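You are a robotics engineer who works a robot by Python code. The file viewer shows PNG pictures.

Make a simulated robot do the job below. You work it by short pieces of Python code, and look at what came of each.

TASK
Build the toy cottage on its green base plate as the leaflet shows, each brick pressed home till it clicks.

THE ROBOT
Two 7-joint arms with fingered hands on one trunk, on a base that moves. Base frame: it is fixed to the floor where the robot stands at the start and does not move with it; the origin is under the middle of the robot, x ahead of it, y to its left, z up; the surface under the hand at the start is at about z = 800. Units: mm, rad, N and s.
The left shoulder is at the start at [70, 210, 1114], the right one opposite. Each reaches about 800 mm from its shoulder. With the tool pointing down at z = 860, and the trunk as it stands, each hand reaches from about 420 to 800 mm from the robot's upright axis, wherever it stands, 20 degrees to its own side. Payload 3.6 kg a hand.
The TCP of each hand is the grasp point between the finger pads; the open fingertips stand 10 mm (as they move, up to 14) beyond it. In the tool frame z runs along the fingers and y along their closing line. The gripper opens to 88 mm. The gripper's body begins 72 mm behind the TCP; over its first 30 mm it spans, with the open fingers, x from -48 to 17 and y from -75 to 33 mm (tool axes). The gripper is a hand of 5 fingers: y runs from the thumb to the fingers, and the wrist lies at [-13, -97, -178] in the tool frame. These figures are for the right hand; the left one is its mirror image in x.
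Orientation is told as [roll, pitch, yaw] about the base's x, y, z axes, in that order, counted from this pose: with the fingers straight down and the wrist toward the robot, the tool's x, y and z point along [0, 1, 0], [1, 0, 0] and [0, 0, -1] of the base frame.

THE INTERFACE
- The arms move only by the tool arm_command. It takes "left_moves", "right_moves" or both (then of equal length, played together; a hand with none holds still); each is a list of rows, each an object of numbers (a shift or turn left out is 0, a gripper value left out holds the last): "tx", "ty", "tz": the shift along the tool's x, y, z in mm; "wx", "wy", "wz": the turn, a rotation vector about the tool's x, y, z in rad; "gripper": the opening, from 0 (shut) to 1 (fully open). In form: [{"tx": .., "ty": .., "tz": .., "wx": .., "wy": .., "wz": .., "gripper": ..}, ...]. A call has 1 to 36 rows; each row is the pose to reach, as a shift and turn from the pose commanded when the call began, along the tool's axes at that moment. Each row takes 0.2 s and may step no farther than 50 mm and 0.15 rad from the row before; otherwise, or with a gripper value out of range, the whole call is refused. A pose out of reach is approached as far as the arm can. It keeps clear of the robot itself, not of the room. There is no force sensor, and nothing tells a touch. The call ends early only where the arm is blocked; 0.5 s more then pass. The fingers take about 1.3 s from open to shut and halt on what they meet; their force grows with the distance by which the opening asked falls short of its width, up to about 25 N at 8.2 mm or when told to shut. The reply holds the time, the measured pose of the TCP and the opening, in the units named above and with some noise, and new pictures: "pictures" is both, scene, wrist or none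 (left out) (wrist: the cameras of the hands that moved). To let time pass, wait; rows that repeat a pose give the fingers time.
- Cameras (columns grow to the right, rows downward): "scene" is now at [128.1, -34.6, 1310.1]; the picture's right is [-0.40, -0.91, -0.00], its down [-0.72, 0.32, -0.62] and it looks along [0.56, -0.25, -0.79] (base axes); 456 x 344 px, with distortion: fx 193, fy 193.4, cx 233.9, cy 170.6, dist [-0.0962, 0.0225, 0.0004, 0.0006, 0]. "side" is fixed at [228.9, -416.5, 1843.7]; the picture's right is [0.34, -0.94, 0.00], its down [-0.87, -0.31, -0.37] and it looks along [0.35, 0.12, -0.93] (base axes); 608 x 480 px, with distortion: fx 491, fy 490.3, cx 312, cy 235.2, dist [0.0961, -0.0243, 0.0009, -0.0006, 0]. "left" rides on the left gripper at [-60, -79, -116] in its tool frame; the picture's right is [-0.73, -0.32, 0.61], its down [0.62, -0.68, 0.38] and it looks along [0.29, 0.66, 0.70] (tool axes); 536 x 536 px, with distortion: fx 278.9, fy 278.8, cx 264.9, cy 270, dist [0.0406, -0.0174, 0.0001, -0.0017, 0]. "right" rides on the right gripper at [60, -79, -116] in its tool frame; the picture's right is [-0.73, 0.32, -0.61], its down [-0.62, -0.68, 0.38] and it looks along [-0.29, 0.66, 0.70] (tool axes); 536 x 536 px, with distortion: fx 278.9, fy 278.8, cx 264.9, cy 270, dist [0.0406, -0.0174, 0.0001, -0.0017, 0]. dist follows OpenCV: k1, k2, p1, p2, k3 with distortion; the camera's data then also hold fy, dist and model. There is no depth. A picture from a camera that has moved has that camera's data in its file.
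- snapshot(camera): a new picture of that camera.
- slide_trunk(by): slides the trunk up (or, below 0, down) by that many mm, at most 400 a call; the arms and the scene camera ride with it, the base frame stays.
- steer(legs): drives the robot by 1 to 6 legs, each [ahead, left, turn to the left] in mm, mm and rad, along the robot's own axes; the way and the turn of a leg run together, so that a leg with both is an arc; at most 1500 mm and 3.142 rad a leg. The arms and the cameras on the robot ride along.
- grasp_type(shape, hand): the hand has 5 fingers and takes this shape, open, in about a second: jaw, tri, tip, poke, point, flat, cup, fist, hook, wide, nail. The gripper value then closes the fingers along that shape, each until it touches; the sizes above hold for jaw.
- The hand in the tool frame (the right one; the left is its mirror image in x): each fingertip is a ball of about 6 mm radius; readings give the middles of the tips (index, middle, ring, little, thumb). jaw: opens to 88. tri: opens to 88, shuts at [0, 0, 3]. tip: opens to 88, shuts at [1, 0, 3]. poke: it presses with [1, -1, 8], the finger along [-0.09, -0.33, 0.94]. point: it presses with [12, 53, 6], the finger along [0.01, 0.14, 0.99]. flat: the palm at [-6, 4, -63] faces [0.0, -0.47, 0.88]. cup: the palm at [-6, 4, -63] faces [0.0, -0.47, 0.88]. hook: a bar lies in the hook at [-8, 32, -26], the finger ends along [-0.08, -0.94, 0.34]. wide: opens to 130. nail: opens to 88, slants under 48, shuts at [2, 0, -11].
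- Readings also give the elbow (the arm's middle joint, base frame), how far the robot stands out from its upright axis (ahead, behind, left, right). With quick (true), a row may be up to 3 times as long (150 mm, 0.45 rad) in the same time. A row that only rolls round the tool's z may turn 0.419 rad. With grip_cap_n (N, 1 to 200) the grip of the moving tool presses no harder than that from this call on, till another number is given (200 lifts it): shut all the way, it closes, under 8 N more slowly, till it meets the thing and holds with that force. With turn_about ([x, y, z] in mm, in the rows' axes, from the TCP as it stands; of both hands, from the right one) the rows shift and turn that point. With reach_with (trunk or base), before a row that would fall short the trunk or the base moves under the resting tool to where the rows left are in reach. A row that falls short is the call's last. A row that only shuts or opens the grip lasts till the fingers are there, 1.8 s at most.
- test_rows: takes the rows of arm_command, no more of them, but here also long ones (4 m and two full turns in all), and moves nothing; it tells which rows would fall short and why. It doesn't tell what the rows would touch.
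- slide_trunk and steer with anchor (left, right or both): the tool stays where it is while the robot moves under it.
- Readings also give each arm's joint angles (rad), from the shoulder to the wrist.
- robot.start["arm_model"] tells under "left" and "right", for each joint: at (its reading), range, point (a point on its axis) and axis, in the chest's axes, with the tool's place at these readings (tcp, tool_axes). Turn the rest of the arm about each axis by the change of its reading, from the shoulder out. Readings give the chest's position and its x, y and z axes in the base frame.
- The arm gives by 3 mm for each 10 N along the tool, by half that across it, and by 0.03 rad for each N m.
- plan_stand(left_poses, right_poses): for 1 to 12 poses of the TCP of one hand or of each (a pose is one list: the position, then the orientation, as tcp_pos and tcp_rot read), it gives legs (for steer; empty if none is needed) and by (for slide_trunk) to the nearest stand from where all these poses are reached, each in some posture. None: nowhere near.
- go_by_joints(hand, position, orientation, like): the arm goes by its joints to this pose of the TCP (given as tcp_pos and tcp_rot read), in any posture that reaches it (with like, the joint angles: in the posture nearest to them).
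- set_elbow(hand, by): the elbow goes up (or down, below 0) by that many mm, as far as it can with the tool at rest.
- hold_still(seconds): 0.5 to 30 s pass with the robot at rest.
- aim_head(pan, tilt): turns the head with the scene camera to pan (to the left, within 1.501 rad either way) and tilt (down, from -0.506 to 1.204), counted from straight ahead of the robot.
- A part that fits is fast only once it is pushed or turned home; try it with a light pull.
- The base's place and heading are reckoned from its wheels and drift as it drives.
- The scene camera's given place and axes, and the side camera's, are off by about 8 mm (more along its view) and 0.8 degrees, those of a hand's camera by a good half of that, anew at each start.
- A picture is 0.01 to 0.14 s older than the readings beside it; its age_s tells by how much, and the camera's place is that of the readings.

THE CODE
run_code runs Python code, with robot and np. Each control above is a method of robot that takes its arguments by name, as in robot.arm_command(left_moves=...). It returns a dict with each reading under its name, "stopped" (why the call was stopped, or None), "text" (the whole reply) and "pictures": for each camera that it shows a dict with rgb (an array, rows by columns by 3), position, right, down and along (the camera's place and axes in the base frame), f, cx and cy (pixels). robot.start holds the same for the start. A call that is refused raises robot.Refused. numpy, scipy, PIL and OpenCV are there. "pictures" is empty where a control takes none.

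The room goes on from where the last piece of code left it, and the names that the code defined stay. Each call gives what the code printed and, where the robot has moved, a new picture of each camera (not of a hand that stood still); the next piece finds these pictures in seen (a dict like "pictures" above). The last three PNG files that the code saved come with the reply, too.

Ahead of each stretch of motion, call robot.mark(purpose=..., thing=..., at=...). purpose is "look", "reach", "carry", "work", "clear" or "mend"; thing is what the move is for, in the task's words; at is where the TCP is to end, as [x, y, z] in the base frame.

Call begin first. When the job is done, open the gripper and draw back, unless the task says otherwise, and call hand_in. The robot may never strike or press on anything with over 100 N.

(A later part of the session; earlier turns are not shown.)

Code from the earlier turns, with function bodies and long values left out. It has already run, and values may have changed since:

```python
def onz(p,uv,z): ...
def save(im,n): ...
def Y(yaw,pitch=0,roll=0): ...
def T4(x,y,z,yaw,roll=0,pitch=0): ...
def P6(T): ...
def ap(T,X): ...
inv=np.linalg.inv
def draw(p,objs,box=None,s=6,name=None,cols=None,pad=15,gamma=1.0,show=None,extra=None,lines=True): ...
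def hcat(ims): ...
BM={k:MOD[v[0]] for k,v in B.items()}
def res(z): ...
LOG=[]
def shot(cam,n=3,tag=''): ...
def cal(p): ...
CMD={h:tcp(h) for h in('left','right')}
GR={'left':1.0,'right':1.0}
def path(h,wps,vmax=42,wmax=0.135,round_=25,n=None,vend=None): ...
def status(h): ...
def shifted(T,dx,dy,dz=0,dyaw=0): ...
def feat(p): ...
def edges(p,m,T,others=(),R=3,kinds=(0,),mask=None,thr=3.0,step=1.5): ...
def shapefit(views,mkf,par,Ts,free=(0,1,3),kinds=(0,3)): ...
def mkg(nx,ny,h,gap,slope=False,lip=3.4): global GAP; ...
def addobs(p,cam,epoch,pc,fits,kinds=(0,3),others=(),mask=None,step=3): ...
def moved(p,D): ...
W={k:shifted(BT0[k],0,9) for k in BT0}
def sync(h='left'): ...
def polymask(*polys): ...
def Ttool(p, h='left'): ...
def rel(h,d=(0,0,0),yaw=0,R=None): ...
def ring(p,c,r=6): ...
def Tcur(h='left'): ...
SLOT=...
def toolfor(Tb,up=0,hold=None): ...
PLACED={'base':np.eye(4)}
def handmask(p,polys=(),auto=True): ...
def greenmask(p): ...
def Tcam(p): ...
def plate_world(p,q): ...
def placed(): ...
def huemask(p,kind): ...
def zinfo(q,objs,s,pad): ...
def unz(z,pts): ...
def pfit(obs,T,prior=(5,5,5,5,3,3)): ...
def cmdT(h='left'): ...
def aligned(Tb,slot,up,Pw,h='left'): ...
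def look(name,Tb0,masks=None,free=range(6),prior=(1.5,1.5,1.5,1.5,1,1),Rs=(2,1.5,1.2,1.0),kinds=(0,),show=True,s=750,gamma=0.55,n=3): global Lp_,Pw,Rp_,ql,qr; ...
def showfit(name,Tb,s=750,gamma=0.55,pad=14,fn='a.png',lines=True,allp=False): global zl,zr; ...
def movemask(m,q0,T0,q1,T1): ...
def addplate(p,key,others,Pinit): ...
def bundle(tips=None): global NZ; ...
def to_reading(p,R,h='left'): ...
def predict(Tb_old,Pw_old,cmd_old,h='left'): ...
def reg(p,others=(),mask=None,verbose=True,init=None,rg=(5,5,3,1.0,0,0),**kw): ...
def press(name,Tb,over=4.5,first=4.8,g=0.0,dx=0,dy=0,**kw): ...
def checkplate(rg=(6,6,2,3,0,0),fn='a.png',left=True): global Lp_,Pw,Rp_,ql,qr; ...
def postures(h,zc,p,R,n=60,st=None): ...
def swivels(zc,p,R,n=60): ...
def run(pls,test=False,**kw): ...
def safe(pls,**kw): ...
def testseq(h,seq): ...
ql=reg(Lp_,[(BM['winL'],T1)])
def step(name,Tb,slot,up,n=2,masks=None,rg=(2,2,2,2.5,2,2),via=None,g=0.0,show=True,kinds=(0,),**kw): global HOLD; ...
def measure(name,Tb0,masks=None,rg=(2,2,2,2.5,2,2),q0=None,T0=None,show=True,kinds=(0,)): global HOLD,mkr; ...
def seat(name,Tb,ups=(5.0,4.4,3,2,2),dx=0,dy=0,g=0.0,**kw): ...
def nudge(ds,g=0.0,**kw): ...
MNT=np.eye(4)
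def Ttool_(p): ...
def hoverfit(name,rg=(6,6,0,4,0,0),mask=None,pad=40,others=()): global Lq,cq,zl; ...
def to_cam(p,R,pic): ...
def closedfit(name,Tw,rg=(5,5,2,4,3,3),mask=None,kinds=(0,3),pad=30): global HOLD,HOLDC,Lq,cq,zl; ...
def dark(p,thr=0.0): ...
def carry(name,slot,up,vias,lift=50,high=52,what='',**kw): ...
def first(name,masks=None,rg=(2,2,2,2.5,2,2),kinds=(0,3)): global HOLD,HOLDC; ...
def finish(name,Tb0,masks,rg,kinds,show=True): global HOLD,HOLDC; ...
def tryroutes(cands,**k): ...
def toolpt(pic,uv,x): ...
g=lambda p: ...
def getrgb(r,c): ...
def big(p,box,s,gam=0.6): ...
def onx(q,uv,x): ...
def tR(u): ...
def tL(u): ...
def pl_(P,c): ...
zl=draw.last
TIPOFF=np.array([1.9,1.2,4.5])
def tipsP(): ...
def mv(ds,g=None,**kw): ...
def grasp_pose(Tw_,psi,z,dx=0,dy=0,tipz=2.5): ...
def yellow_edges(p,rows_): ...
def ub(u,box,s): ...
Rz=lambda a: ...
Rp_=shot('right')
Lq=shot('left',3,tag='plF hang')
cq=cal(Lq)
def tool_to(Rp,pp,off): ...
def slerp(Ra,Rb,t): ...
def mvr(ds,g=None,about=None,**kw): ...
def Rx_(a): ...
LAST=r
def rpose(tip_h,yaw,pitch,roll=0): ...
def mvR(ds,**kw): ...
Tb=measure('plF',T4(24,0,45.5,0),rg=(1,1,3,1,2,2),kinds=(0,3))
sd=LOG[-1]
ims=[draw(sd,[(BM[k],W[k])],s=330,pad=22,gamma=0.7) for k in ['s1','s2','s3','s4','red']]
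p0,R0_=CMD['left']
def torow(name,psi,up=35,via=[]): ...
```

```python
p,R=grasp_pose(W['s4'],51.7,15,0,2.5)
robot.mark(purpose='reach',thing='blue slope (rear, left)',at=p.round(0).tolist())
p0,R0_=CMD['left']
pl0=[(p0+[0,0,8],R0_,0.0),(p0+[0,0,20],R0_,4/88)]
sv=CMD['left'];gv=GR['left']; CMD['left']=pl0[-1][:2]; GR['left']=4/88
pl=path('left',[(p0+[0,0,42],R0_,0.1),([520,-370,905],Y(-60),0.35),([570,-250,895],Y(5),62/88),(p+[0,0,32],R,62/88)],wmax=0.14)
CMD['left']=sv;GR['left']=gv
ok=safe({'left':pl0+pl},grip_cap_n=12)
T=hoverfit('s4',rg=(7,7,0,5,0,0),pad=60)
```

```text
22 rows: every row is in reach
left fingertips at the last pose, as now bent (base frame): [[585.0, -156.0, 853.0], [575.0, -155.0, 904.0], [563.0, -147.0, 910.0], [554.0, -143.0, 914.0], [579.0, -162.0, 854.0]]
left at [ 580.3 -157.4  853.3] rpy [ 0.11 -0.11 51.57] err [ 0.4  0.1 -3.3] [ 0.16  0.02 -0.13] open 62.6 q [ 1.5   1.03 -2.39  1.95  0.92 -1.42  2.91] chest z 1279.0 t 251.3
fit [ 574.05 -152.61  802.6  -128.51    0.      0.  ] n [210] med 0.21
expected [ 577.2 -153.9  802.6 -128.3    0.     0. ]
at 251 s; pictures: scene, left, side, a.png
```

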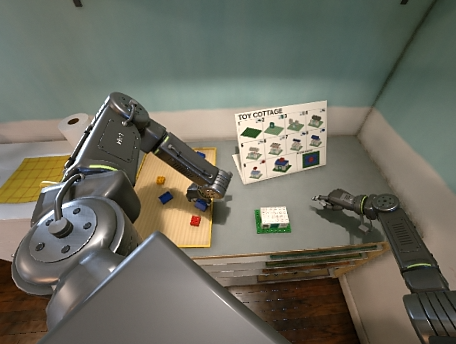

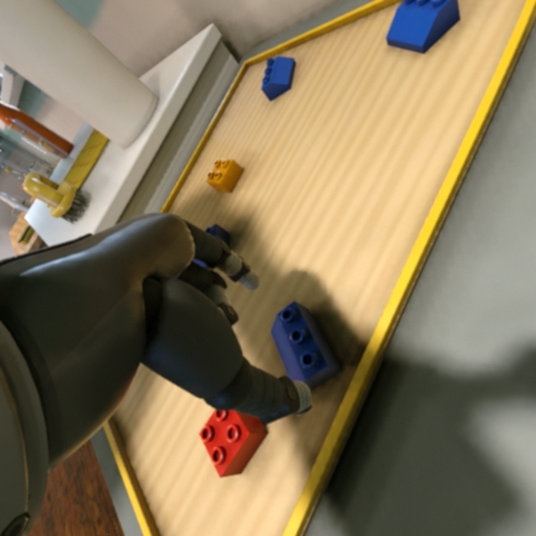

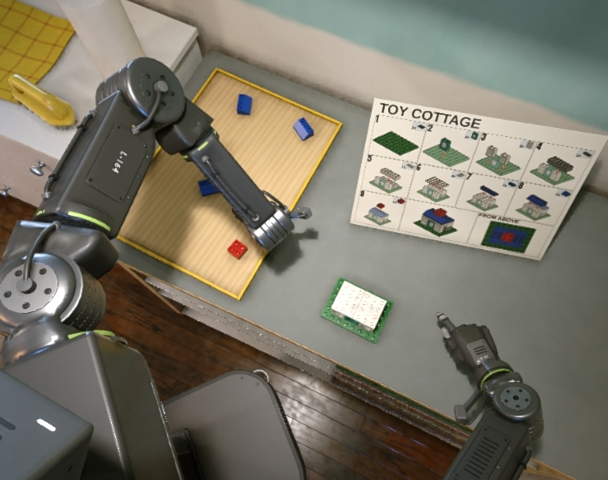

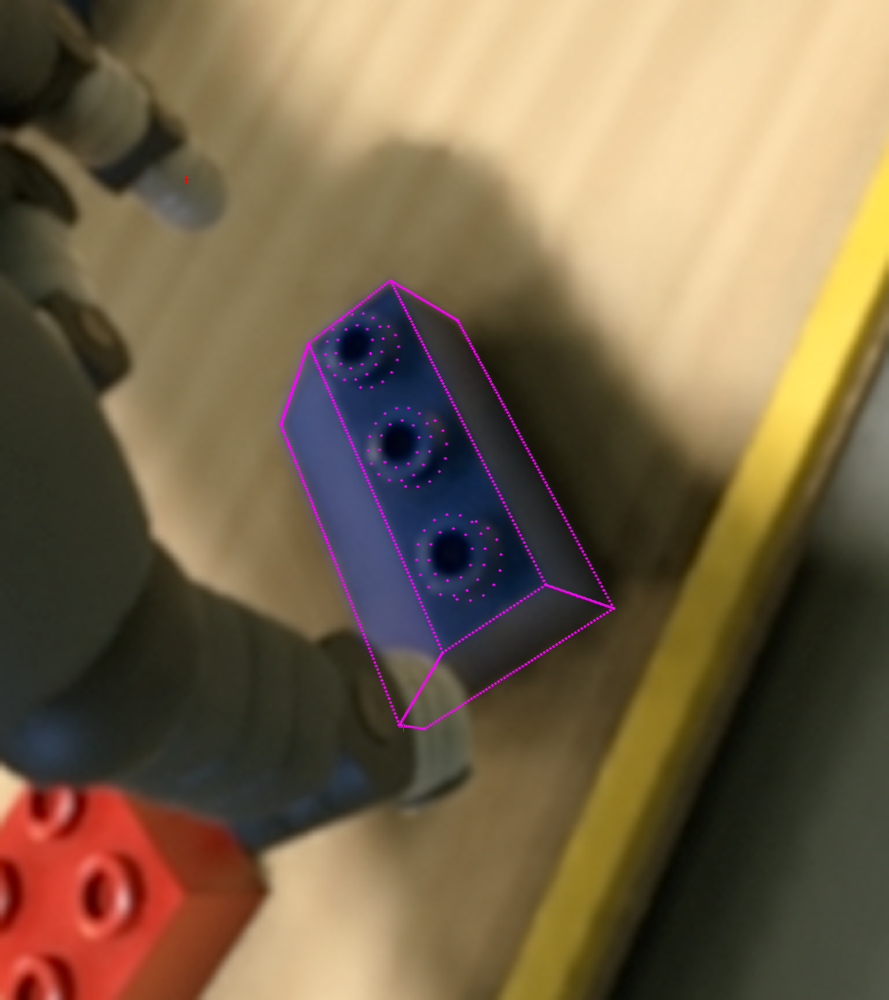

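```python
x0,y0,s=zl
for uv in [(700,505),(570,840)]: print(onz(cq,np.array([uv[0]/s+x0-.5,uv[1]/s+y0-.5]),809.3).round(1))
print(LAST['left_fingertips'])
W['s4']=T
p,R=grasp_pose(T,P6(T)[3]+180,13.0,0,2.5,tipz=2.0)
pc,Rc_=to_cam(p,R,Lq)
print(ap(inv(T),(R@(np.array(LAST['left_fingertips'])+TIPOFF).T).T+p).round(1), ((R@(np.array(LAST['left_fingertips'])+TIPOFF).T).T+p)[4].round(1))
```

```text
[[ 587.3 -190.2  809.3]]
[[ 545.8 -187.6  809.3]]
[[-0.3, 36.5, 2.5], [6.0, -4.5, -39.1], [21.4, -5.6, -45.5], [30.3, -7.0, -52.6], [0.0, -38.5, 2.7]]
[[-36.5   2.8  12.5]
 [  4.5  -3.5  54.1]
 [  5.6 -18.9  60.5]
 [  7.  -27.8  67.6]
 [ 38.5   2.5  12.3]] [ 552.  -184.3  814.9]
at 251 s; pictures: none, as the robot has not moved
```

```python
p,R=grasp_pose(T,P6(T)[3]+180,13.8,-1.0,2.5,tipz=2.5)
pc,Rc_=to_cam(p,R,Lq)
pl=path('left',[(pc+[0,0,16],Rc_,57/88),(pc,Rc_,57/88)],n=4,round_=5)
ok=safe({'left':pl+[(pc,Rc_,57/88),(pc,Rc_,0.0)]},grip_cap_n=12)
T2=closedfit('s4',T,rg=(4,4,2,4,4,3),pad=45)
```

```text
6 rows: every row is in reach
left fingertips at the last pose, as now bent (base frame): [[603.0, -127.0, 821.0], [572.0, -155.0, 863.0], [559.0, -148.0, 870.0], [552.0, -143.0, 876.0], [556.0, -186.0, 821.0]]
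left at [ 579.6 -157.2  823.2] rpy [ 0.23 -0.23 51.57] err [ 1.4 -0.7 -3. ] [ 0.57  0.07 -0.08] open 42.1 q [ 1.41  0.98 -2.37  1.87  0.89 -1.37  2.93] chest z 1276.5 t 253.8
fit [ 575.66 -152.59  802.63 -129.47   -0.53   -0.06] n [170] med 0.15
tips in brick frame [[-25.6, 5.7, 18.2], [3.1, -2.0, 62.7], [7.0, -17.4, 70.2], [8.2, -25.3, 74.3], [29.5, 4.9, 18.5]]
at 254 s; pictures: scene, left, side, a.png
```

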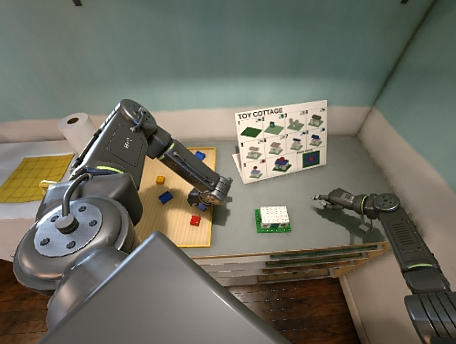

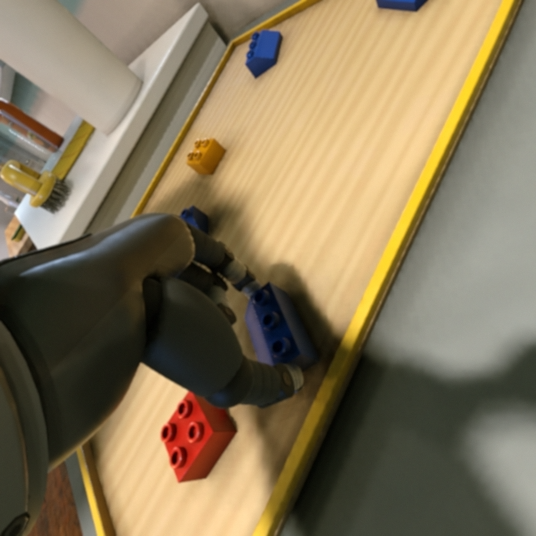

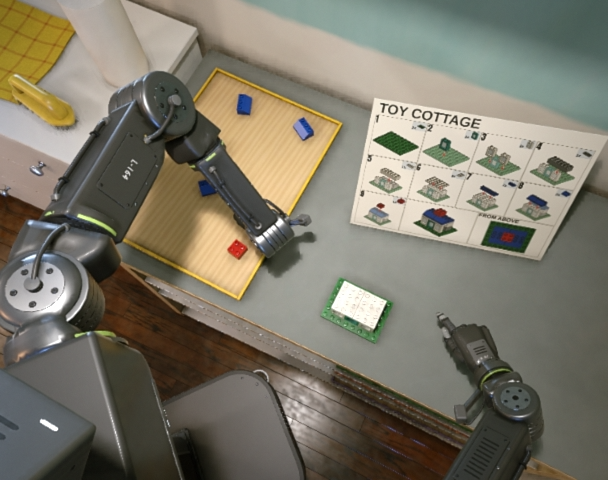

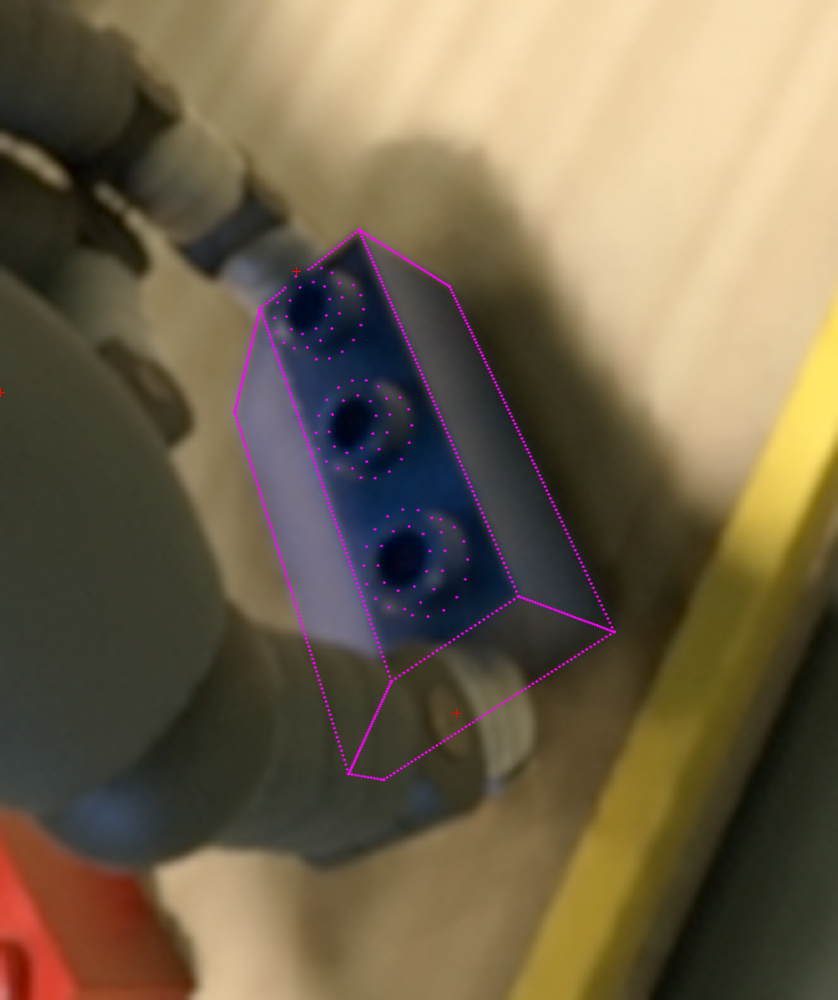

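```python
def carry_to(name,vias,up=13,slot=None,lift=35):
    slot=SLOT[name] if slot is None else slot
    p1,R1=toolfor(W['base']@slot,up)
    p0,R0_=CMD['left']
    robot.mark(purpose='carry',thing=THING[name],at=(p1-[0,0,up]).round(0).tolist())
    pl0=[(p0+[0,0,7],R0_,0.0)]
    sv=CMD['left']; CMD['left']=pl0[-1][:2]
    pl=path('left',[(p0+[0,0,lift],R0_,0.0)]+[(v,R,0.0) for v,R in vias]+[(p1+[0,0,16],R1,0.0),(p1+[0,0,2],R1,0.0)],wmax=0.135,vmax=40)
    CMD['left']=sv
    return safe({'left':pl0+pl})
THING={'s4':'blue slope (rear, left)','s2':'blue slope (rear, right)','s3':'blue slope (front, left)','s1':'blue slope (front, right)','red':'red 2x2 brick'}
ok=carry_to('s4',[([570,-250,895],Y(5)),([525,-355,905],Y(-60))])
Tb=first('s4')
print(P6(Tb).round(2))
```

```text
23 rows: every row is in reach
left fingertips at the last pose, as now bent (base frame): [[492.0, -424.0, 877.0], [502.0, -396.0, 922.0], [517.0, -394.0, 929.0], [526.0, -394.0, 934.0], [498.0, -369.0, 878.0]]
left at [ 493.6 -397.1  879.8] rpy [ -0.4   -0.11 -95.11] err [ 0.6  0.4 -3.3] [0.01 0.05 0.1 ] open 41.1 q [ 1.53  0.86 -2.28  1.85  0.78 -0.28  0.68] chest z 1278.9 t 259.1
reg left [-0.01 -0.    0.01  0.   -0.    0.  ] n 1244 med 0.26
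reg right [ 0.01 -0.01  0.01  0.    0.   -0.  ] n 1660 med 0.21
plate [ 477.88 -421.7   796.54  -96.12    0.16   -0.03] [ 478.74 -420.03  795.63  -96.18    0.13   -0.05]
rigid [ -25.24   16.81   62.66 -179.94    0.24   -0.08]
fit [ -26.14   17.49   63.35 -179.47   -0.19   -0.49] n [215, 165] med 0.23
tips [[1.3, 26.2, 3.0], [7.1, -2.9, -48.8], [1.4, -29.3, 1.8]] reg tilt [ 0.16 -0.03]
split 581
[ -26.14   17.49   63.35 -179.47   -0.19   -0.49]
at 259 s; pictures: scene, left, side, a.png
```

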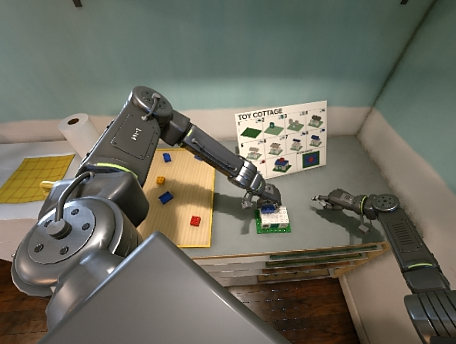

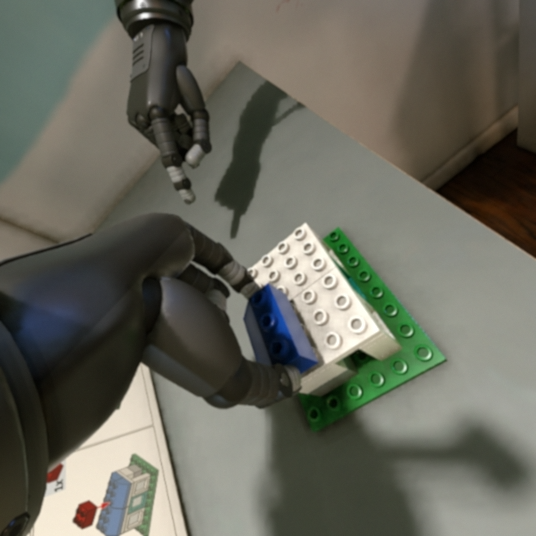

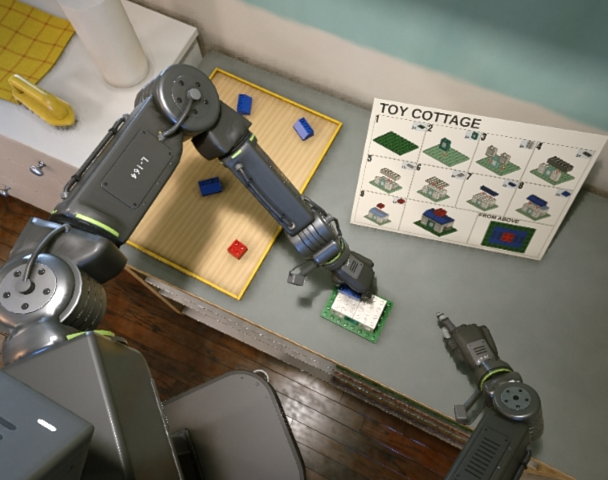

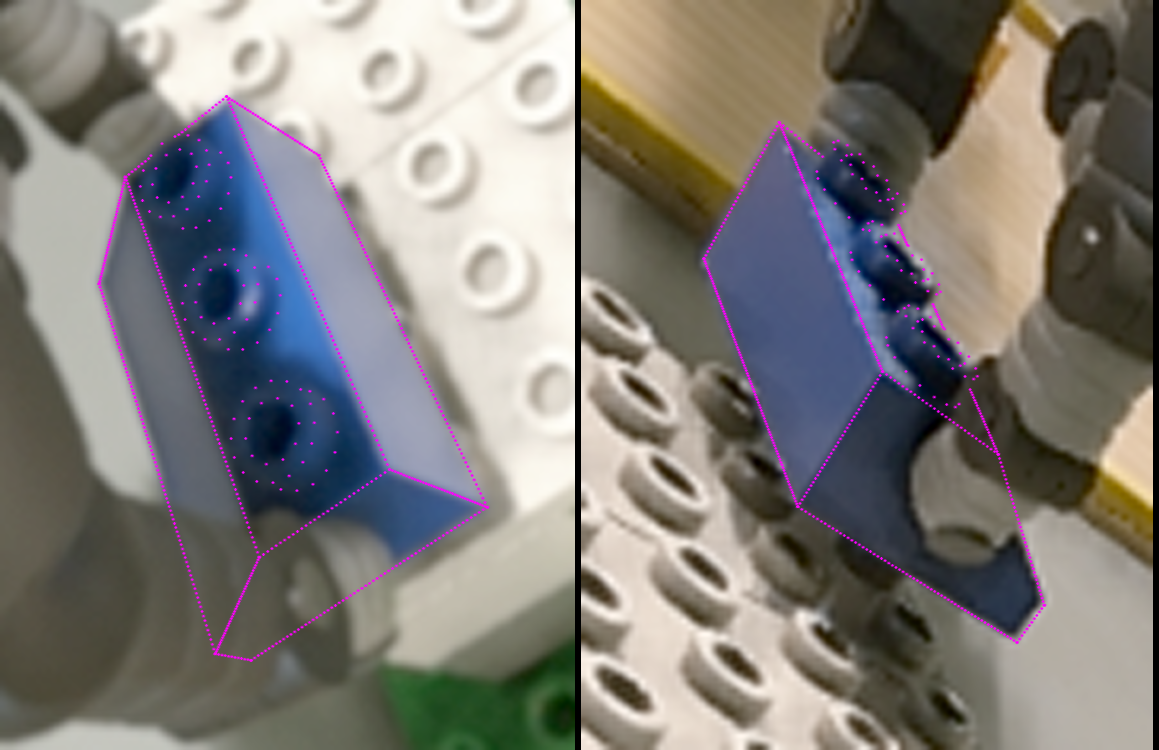

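```python
Tb=step('s4',Tb,SLOT['s4'],5.3,n=3,kinds=(0,3),grip_cap_n=20)
print(P6(Tb).round(2))
```

```text
3 rows: every row is in reach
left fingertips at the last pose, as now bent (base frame): [[492.0, -426.0, 870.0], [501.0, -398.0, 922.0], [515.0, -397.0, 928.0], [525.0, -397.0, 932.0], [497.0, -371.0, 871.0]]
left at [ 492.5 -399.1  872.8] rpy [ -0.52  -0.4  -95.45] err [ 1.1  0.2 -3.5] [ 0.2  -0.04  0.29] open 35.7 q [ 1.5   0.85 -2.27  1.83  0.77 -0.26  0.68] chest z 1278.9 t 260.3
reg left [-0.01  0.01  0.02 -0.   -0.    0.  ] n 1230 med 0.26
reg right [ 0.02  0.01  0.01  0.    0.01 -0.  ] n 1626 med 0.2
plate [ 479.56 -420.82  797.43  -95.94    0.17    0.03] [ 478.75 -420.07  795.7   -96.18    0.13   -0.07]
fit [ -23.87   16.93   56.   -178.75   -0.36   -0.18] n [190, 159] med 0.19
by rigid hold [-23.3  16.   55.3 180.   -0.1  -0.1] tips [[2.3, 26.6, 2.7], [7.1, -2.9, -48.8], [0.8, -27.9, 1.9]]
split 585
[ -23.87   16.93   56.   -178.75   -0.36   -0.18]
at 260 s; pictures: scene, left, side, a.png
```

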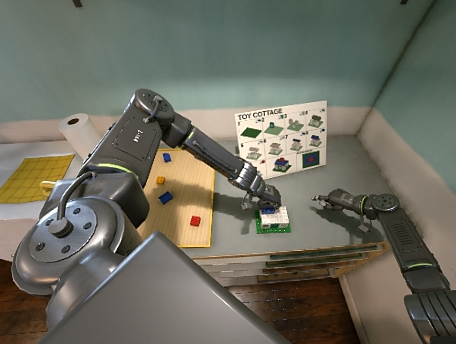

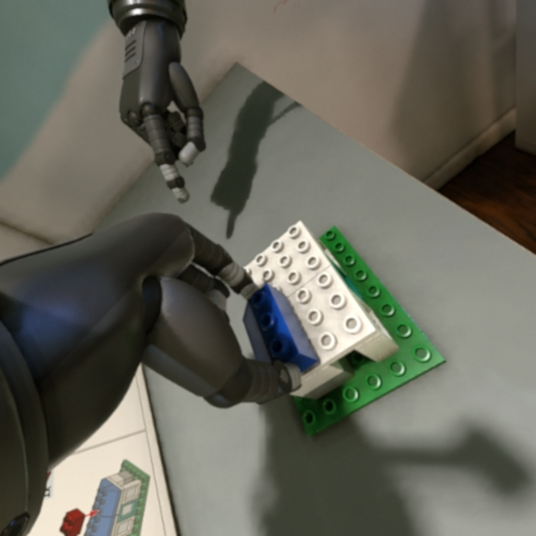

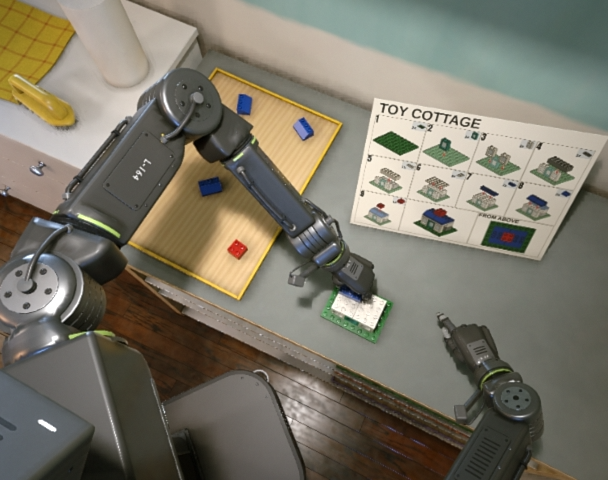

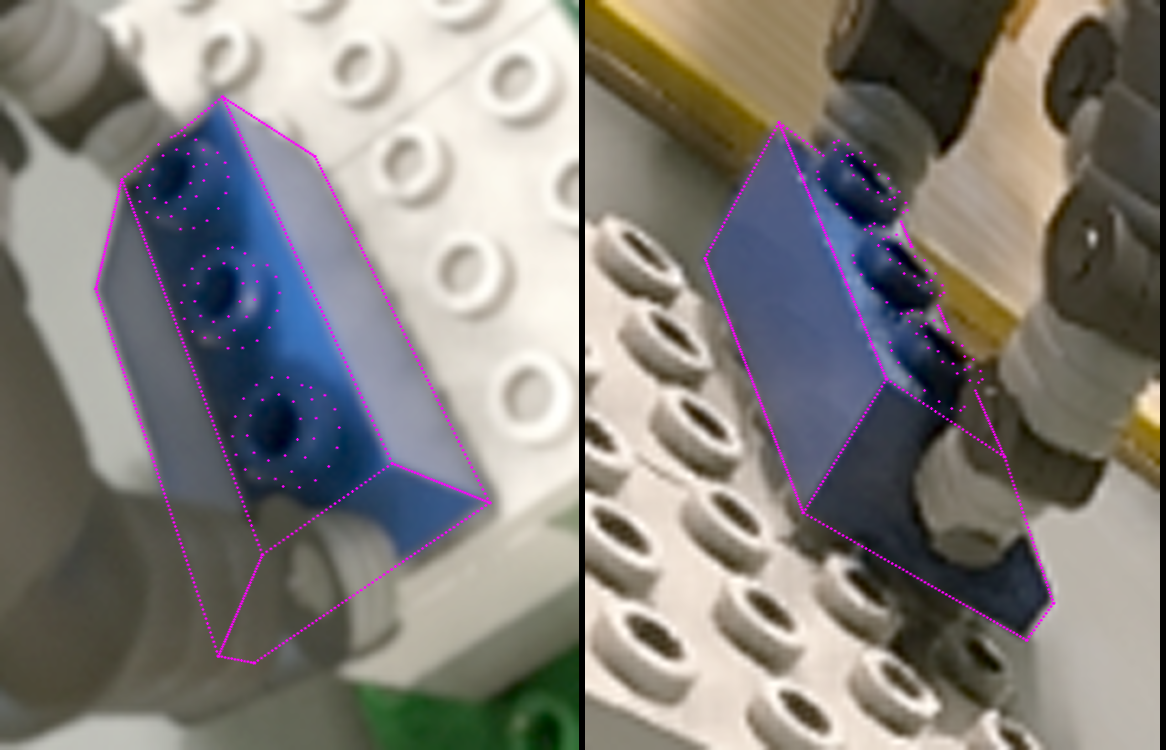

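```python
ok=seat('s4',Tb,ups=(4.9,4.7,3.5,2.0),dx=0.05,dy=-0.15)
Tb=measure('s4',shifted(SLOT['s4'],0,0,3.6),kinds=(0,3))
print(P6(Tb).round(2))
```

```text
4 rows: every row is in reach
left fingertips at the last pose, as now bent (base frame): [[491.0, -425.0, 868.0], [500.0, -398.0, 919.0], [515.0, -397.0, 925.0], [525.0, -398.0, 929.0], [497.0, -372.0, 868.0]]
left at [ 492.4 -398.7  872.4] rpy [ -0.57  -0.63 -96.89] err [ 1.9  0.2 -1.2] [ 0.12 -0.34  0.1 ] open 35.8 q [ 1.52  0.83 -2.3   1.81  0.79 -0.22  0.66] chest z 1278.9 t 261.3
reg left [-0.    0.01  0.   -0.   -0.    0.  ] n 1253 med 0.25
reg right [ 0.01 -0.02 -0.01  0.    0.    0.  ] n 1617 med 0.2
plate [ 477.8  -422.97  796.44  -96.21    0.14    0.15] [ 478.42 -420.46  795.66  -96.27    0.11   -0.05]
fit [ -24.02   16.26   55.   -179.98   -0.46   -0.14] n [190, 159] med 0.22
by rigid hold [ -26.5   18.2   56.5 -179.9   -0.3    0.2] tips [[1.4, 26.1, 2.7], [7.1, -2.9, -48.8], [0.8, -27.9, 1.9]]
split 585
[ -24.02   16.26   55.   -179.98   -0.46   -0.14]
at 261 s; pictures: scene, side, a.png
```

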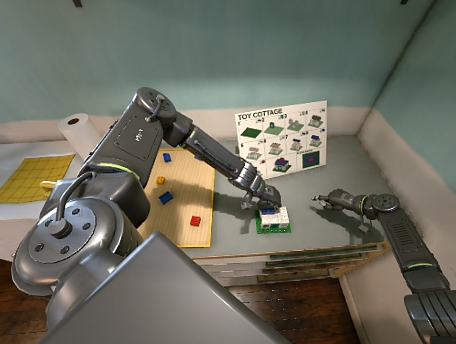

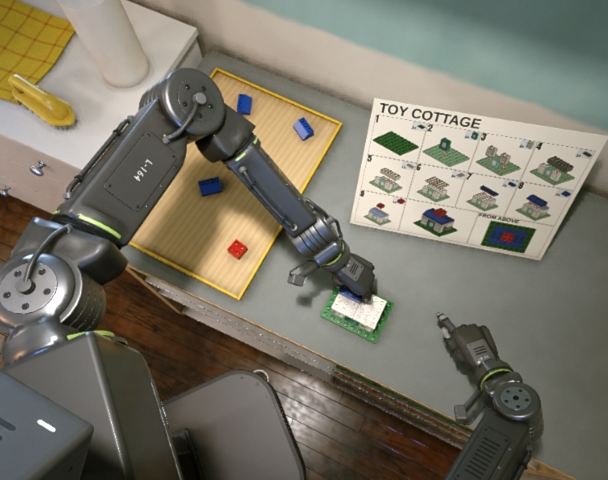

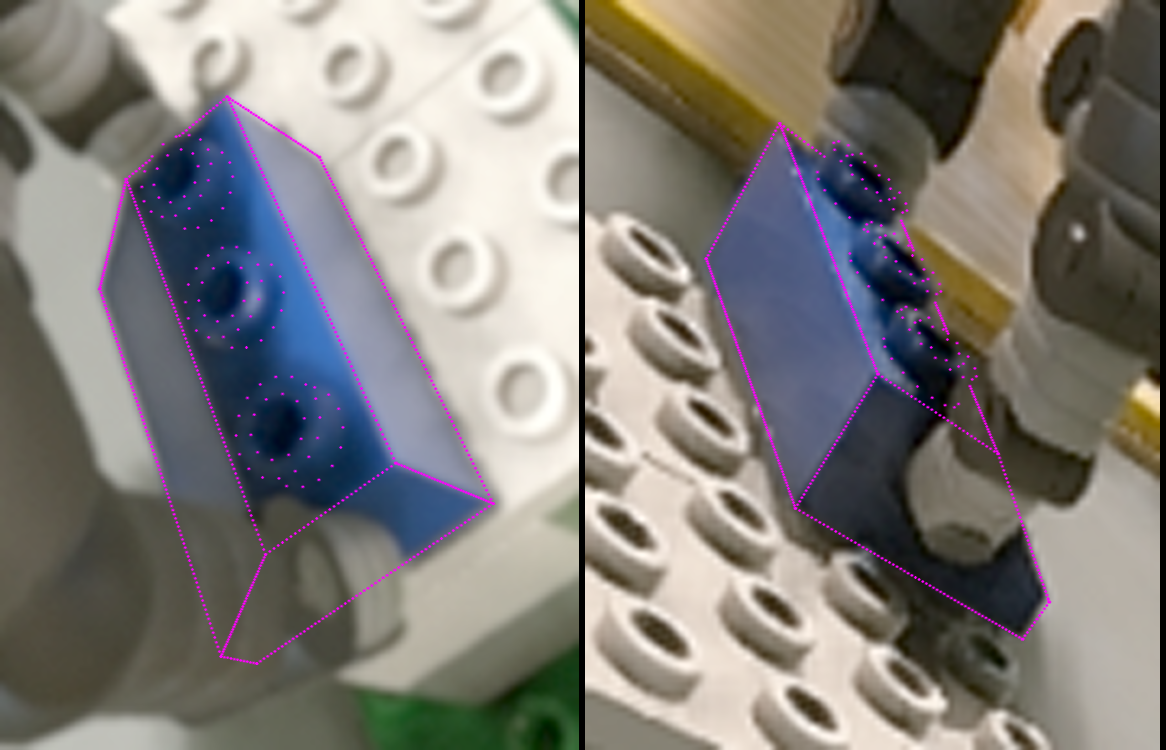

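```python
ok=mv([(0,-0.3,1.3),(0,-0.8,1.3),(0,-0.8,0),(0,-0.7,-1.5)])
Tb=measure('s4',shifted(SLOT['s4'],0,0,3.4),kinds=(0,3))
print(P6(Tb).round(2))
```

```text
4 rows: every row is in reach
left fingertips at the last pose, as now bent (base frame): [[490.0, -425.0, 866.0], [500.0, -398.0, 918.0], [514.0, -397.0, 924.0], [524.0, -397.0, 927.0], [496.0, -372.0, 867.0]]
left at [ 491.9 -399.2  872. ] rpy [ -0.57  -0.74 -96.72] err [ 2.1 -0.4 -0.1] [ 0.   -0.33  0.27] open 39.6 q [ 1.51  0.83 -2.29  1.81  0.78 -0.23  0.66] chest z 1279.1 t 262.6
reg left [ 0.82 -0.36  0.13  0.11  0.21 -0.02] n 712 med 0.46
reg right [-0.85  0.51  0.94 -0.28 -0.14  0.04] n 989 med 0.46
plate [ 477.34 -421.91  799.19  -96.73   -0.38    0.6 ] [ 471.35 -423.24  798.62  -97.91   -0.76    0.02]
fit [-25.3   13.02  52.65 177.12  -0.35  -0.05] n [118, 142] med 0.46
by rigid hold [ -23.    15.7   51.8 -179.3   -1.     0.4] tips [[-9.7, 25.2, 4.1], [7.1, -2.9, -48.8], [2.0, -27.9, 2.1]]
split 571
[-25.3   13.02  52.65 177.12  -0.35  -0.05]
at 263 s; pictures: scene, left, side, a.png
```

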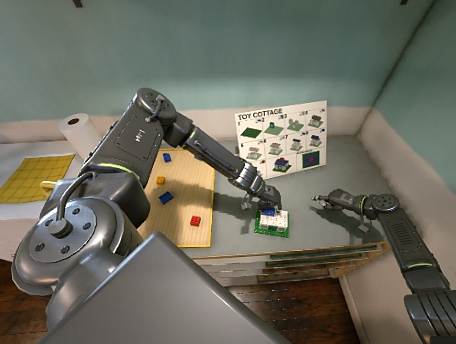

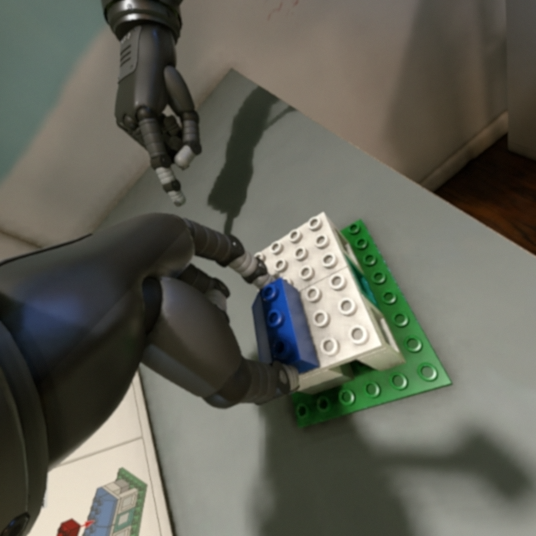

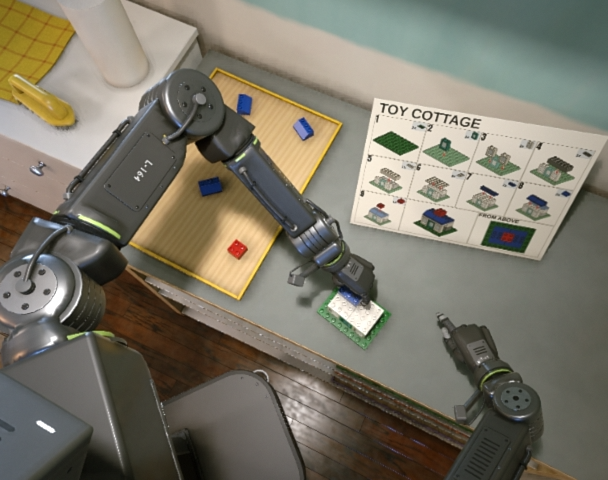

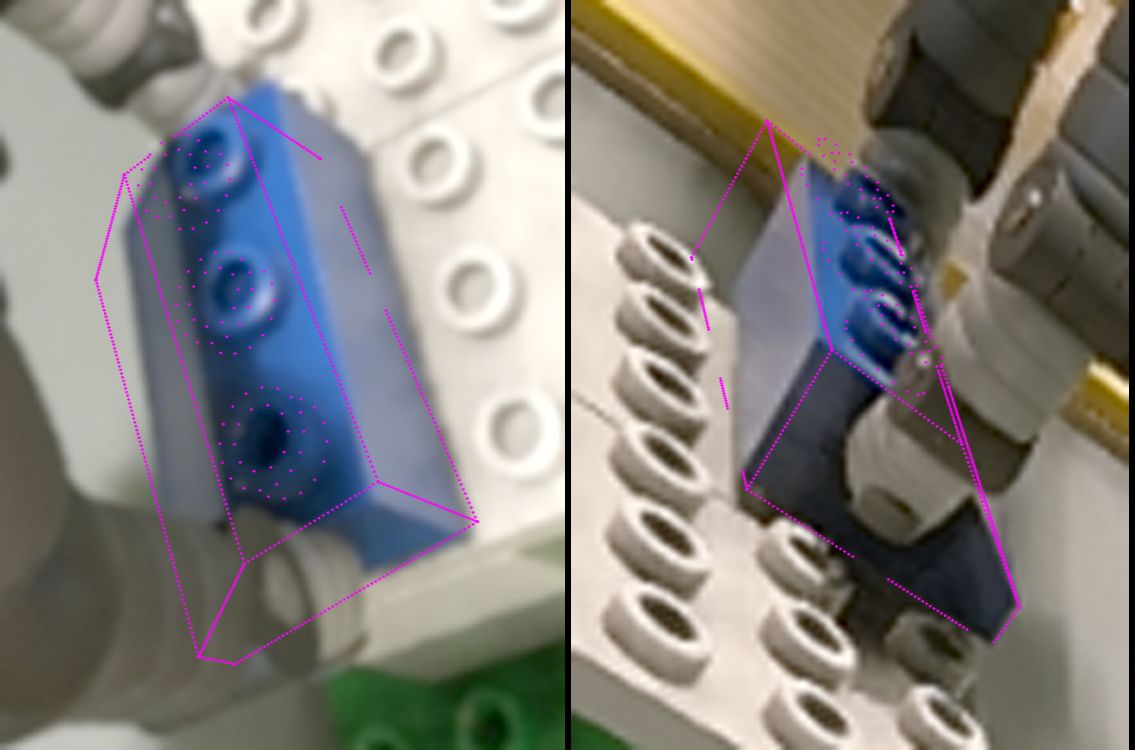

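```python
Wold=T4(478.4,-420.7,796.3,-96.25)
c=ap(Wold,[-50,13,0]); 
def rotabout(T,c,a):
    A=T4(c[0],c[1],0,0); return A@T4(0,0,0,a)@inv(A)@T
best=[]
for ang in (-9,-12,-15):
    W['base']=rotabout(Wold,c,ang)
    q=reg(Rp_,[(BM['s4'],shifted(SLOT['s4'],0,0,3.4))],rg=(6,6,2,2.5,0,0)); print(ang,P6(plate_world(Rp_,q)).round(1))
```

```text
reg right [-0.02  0.03  0.02 -0.01 -0.   -0.  ] n 1737 med 0.24
-9 [ 469.3 -416.7  795.7 -108.2    0.    -0.1]
reg right [-0.03  0.03  0.02 -0.01 -0.   -0.01] n 1737 med 0.24
-12 [ 469.3 -416.7  795.7 -108.2    0.    -0.1]
reg right [-0.02  0.02  0.02 -0.01 -0.   -0.  ] n 1737 med 0.24
-15 [ 469.3 -416.7  795.7 -108.2    0.    -0.1]
at 263 s; pictures: none, as the robot has not moved
```

```python
W['base']=T4(469.3,-416.7,796.3,-108.2)
Tb=measure('s4',shifted(SLOT['s4'],0,0,3.2),rg=(2,2,2,2.5,3,3),kinds=(0,3))
print(P6(Tb).round(2)); print(tipsP()[[0,4]].round(1), ap(inv(Tb),tipsP()[[0,4]]).round(1)); print(P6(Tcam(ql)@inv(MNT)).round(1)); print(LAST['left_fingertips'])
```

```text
reg left [ 0.02  0.    0.01 -0.    0.   -0.  ] n 1199 med 0.37
reg right [-0.01  0.02  0.02 -0.    0.   -0.  ] n 1736 med 0.24
plate [ 468.48 -417.5   797.57 -108.      0.06    0.07] [ 469.35 -416.69  795.66 -108.15    0.02   -0.08]
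fit [-24.32  16.06  54.85 179.8   -1.6   -0.23] n [206, 208] med 0.29
by rigid hold [ -25.5   18.1   54.4 -171.6    0.1   -0.6] tips [[-9.7, 25.2, 4.1], [7.1, -2.9, -48.8], [2.0, -27.9, 2.1]]
split 544
[-24.32  16.06  54.85 179.8   -1.6   -0.23]
[[  3.4  12.6  65.9]
 [-51.   13.7  67.1]] [[-27.7   3.   11.3]
 [ 26.7   2.1  12.2]]
[-24.1  15.2  74.1 101.2 179.3   0.8]
[[-9.7, 25.2, 4.1], [7.1, -2.9, -48.8], [20.9, -3.5, -54.7], [31.0, -5.4, -58.8], [2.0, -27.9, 2.1]]
at 263 s; pictures: a.png
```

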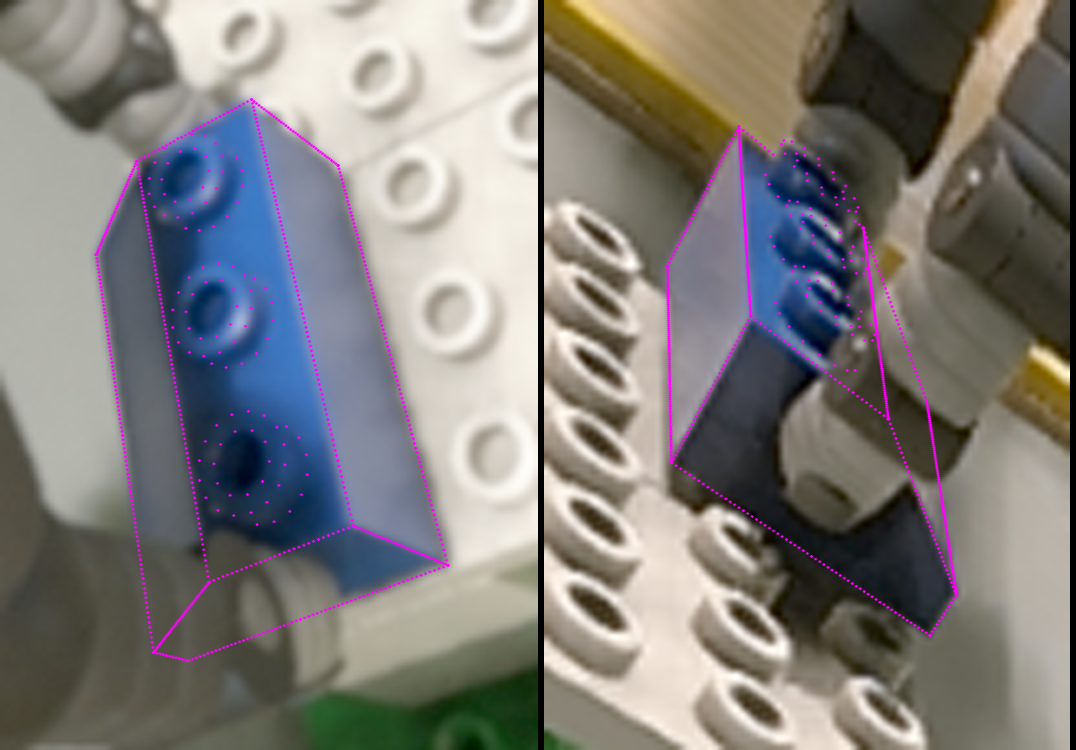

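```python
robot.mark(purpose='work',thing=THING['s4'],at=(CMD['left'][0]+[0,0,-4]).round(0).tolist())
ok=mv([(0,0,-3),(0,0,-6),(0,0,-9),(0,0,-10)],g=0.0)
Tb=measure('s4',shifted(SLOT['s4'],0,0,1.0),rg=(1.5,1.5,3,1.5,4,3),kinds=(0,3))
print(P6(Tb).round(2)); print(ap(inv(Tb),tipsP()[[0,4]]).round(1))
```

```text
4 rows: every row is in reach
left fingertips at the last pose, as now bent (base frame): [[479.0, -423.0, 855.0], [500.0, -398.0, 908.0], [514.0, -397.0, 914.0], [524.0, -397.0, 917.0], [497.0, -372.0, 857.0]]
left at [ 491.4 -399.9  864.5] rpy [ -0.74  -0.8  -97.35] err [ 1.6 -1.1  2.4] [-0.03 -0.15 -0.36] open 36.5 q [ 1.5   0.82 -2.3   1.79  0.79 -0.21  0.65] chest z 1279.4 t 264.0
reg left [ 0.56  0.01 -0.12  0.    0.17  0.06] n 564 med 0.49
reg right [-1.47 -0.06  0.47 -0.   -0.13 -0.25] n 934 med 0.5
plate [ 467.1  -417.57  791.64 -109.99   -0.28    0.64] [ 466.99 -425.11  799.41 -105.92   -0.54   -0.63]
fit [ -21.35   16.05   52.14 -178.55   -5.89    2.88] n [94, 156] med 0.45
by rigid hold [ -25.1   15.9   53.1 -178.8   -1.8    0.4] tips [[1.4, 23.6, 3.3], [7.1, -2.9, -48.8], [-5.9, -28.6, 1.6]]
split 555
[ -21.35   16.05   52.14 -178.55   -5.89    2.88]
[[-21.1  -7.9  12.2]
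 [ 28.7   8.8  17. ]]
at 264 s; pictures: scene, left, side, a.png
```

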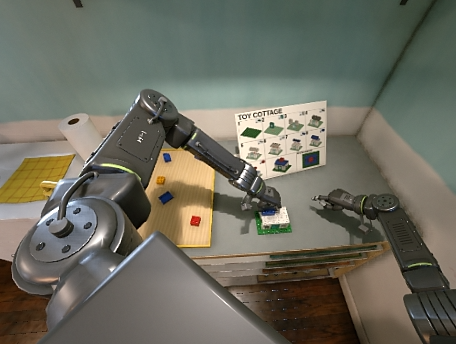

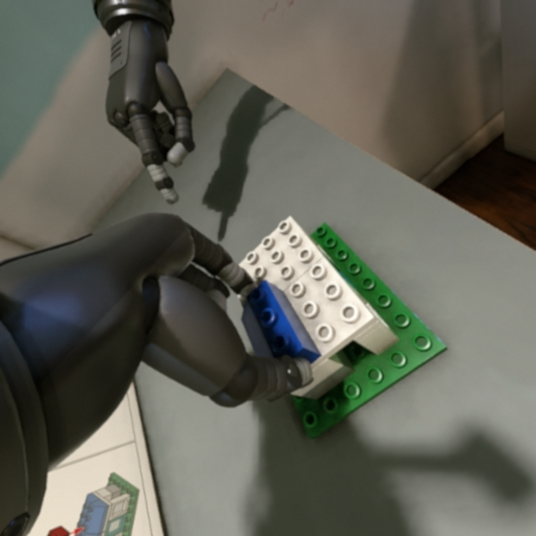

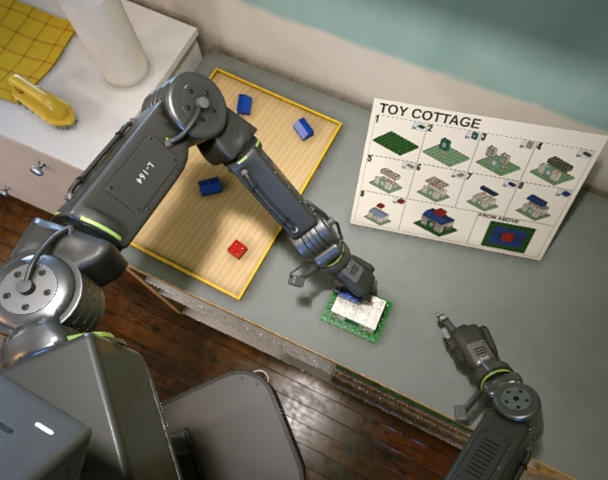

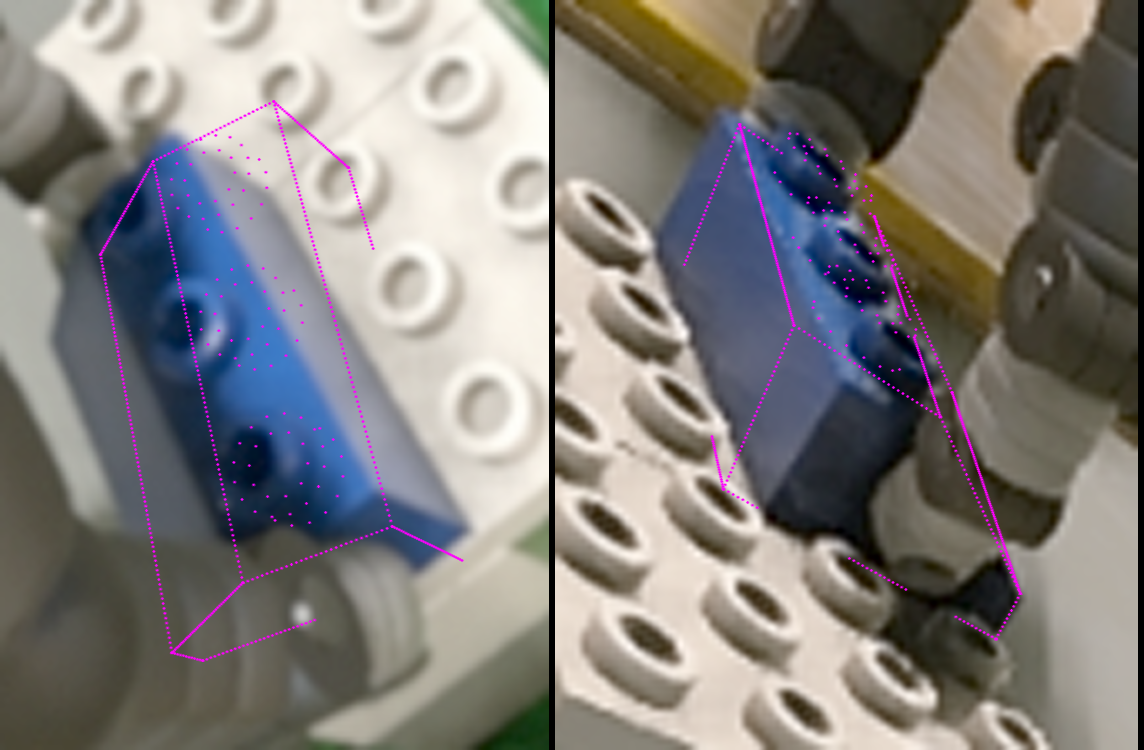

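```python
def widereg(p,others,angs=(-10,-5,0,5,10,15),c=None):
    import io,contextlib
    W0=W['base'].copy(); c=ap(W0,[-24,13,0]) if c is None else c; out=[]
    for ang in angs:
        W['base']=rotabout(W0,c,ang)
        buf=io.StringIO()
        with contextlib.redirect_stdout(buf): q=reg(p,others,rg=(7,7,2,3,0,0))
        t=buf.getvalue().split(); n=int(t[t.index('n')+1]); med=float(t[-1]); x=P6(plate_world(p,q)); out.append((n*(0.8-med),x)); print(ang,n,med,x.round(1))
    x=max(out,key=lambda a:a[0])[1]; W['base']=T4(x[0],x[1],796.3,x[3]); return x
widereg(Rp_,[(BM['s4'],shifted(SLOT['s4'],0,0,1))],angs=(8,13,18))
Tb=measure('s4',shifted(SLOT['s4'],0,0,1.5),rg=(1.5,1.5,3,1.5,5,3),kinds=(0,3))
print(P6(Tb).round(2)); print(ap(inv(Tb),tipsP()[[0,4]]).round(1))
```

```text
8 1610 0.2 [ 476.1 -421.6  795.4  -93.9    0.2   -0. ]
13 1610 0.2 [ 476.1 -421.6  795.4  -93.9    0.2   -0. ]
18 1612 0.2 [ 476.1 -421.6  795.4  -93.9    0.2   -0. ]
reg left [-0. -0. -0.  0. -0.  0.] n 1127 med 0.26
reg right [ 0.01  0.01  0.02 -0.    0.01 -0.01] n 1613 med 0.2
plate [ 474.47 -422.24  797.29  -93.87    0.09   -0.06] [ 476.09 -421.63  795.4   -93.88    0.18   -0.04]
fit [ -23.83   16.24   51.39 -179.52   -0.56    0.35] n [195, 146] med 0.19
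by rigid hold [-19.5  13.8  46.6 165.3  -5.5   2.2] tips [[1.4, 23.6, 3.3], [7.1, -2.9, -48.8], [-5.9, -28.6, 1.6]]
split 599
[ -23.83   16.24   51.39 -179.52   -0.56    0.35]
[[-25.9   1.2   8.8]
 [ 26.7   4.7  10.4]]
at 264 s; pictures: a.png
```

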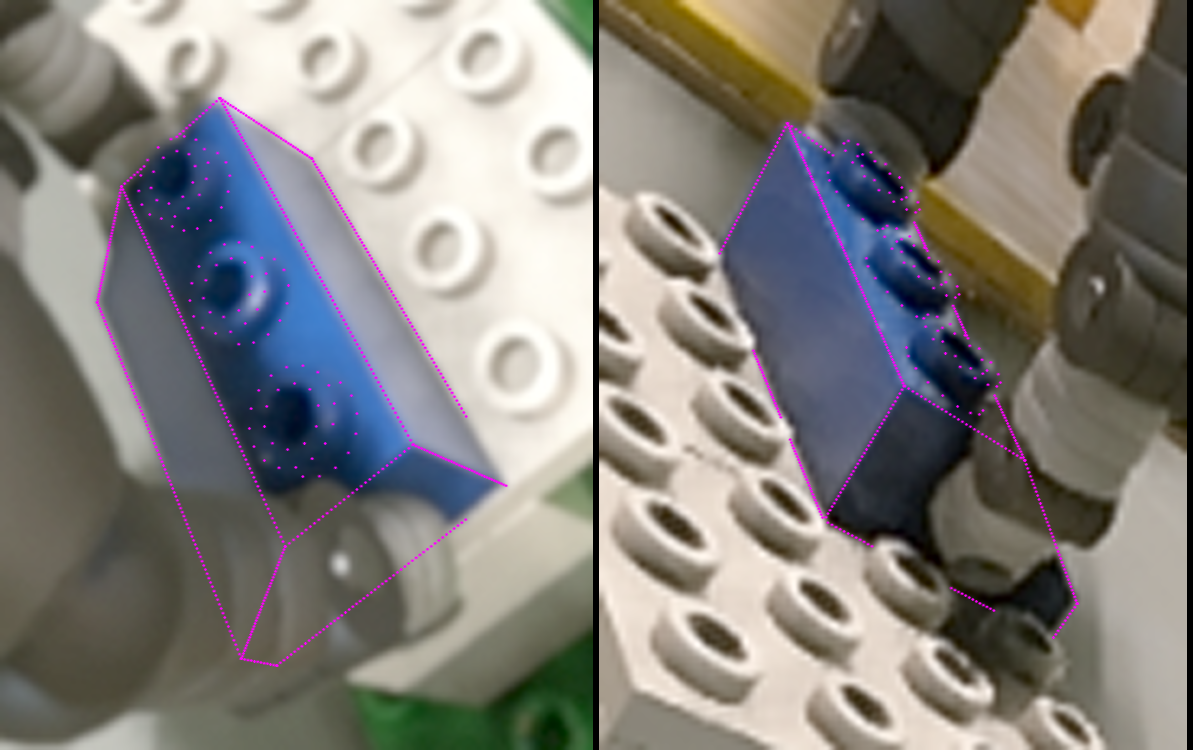

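```python
PLACED['s4']=SLOT['s4'].copy()
def gpose(Tw_,psi,roll,z,dx=0,dy=0,tipz=2.5):
    R=Y(psi,0,roll); p=ap(Tw_,[dx,dy,z])-R@(TIPOFF+[0,0,tipz]); return p,R
p0,R0_=CMD['left']
c=[]
for roll in (-8,-12,-16,-20):
    p,R=gpose(W['s2'],51.6,roll,14,0,2.5)
    c.append([(p0+[0,0,45],R0_,0.7),([570,-330,910],Y(-55),0.7),([720,-230,895],Y(5,0,roll/2),0.7),(p+[0,0,35],R,0.7),(p+[4,0,-3],R,0.7)])
tryroutes(c)
```

```text
0 23 left hand would fall short: row 23 (row 23: the arm is stretched; short by 12.0 mm and 0.0 rad; the last pose is in reach with the trunk moved by -150.0 mm; with reach_with the robot looks for a place from which the rows are in re
1 23 every row is in reach
2 23 every row is in reach
3 23 every row is in reach
at 264 s; pictures: scene, side
```

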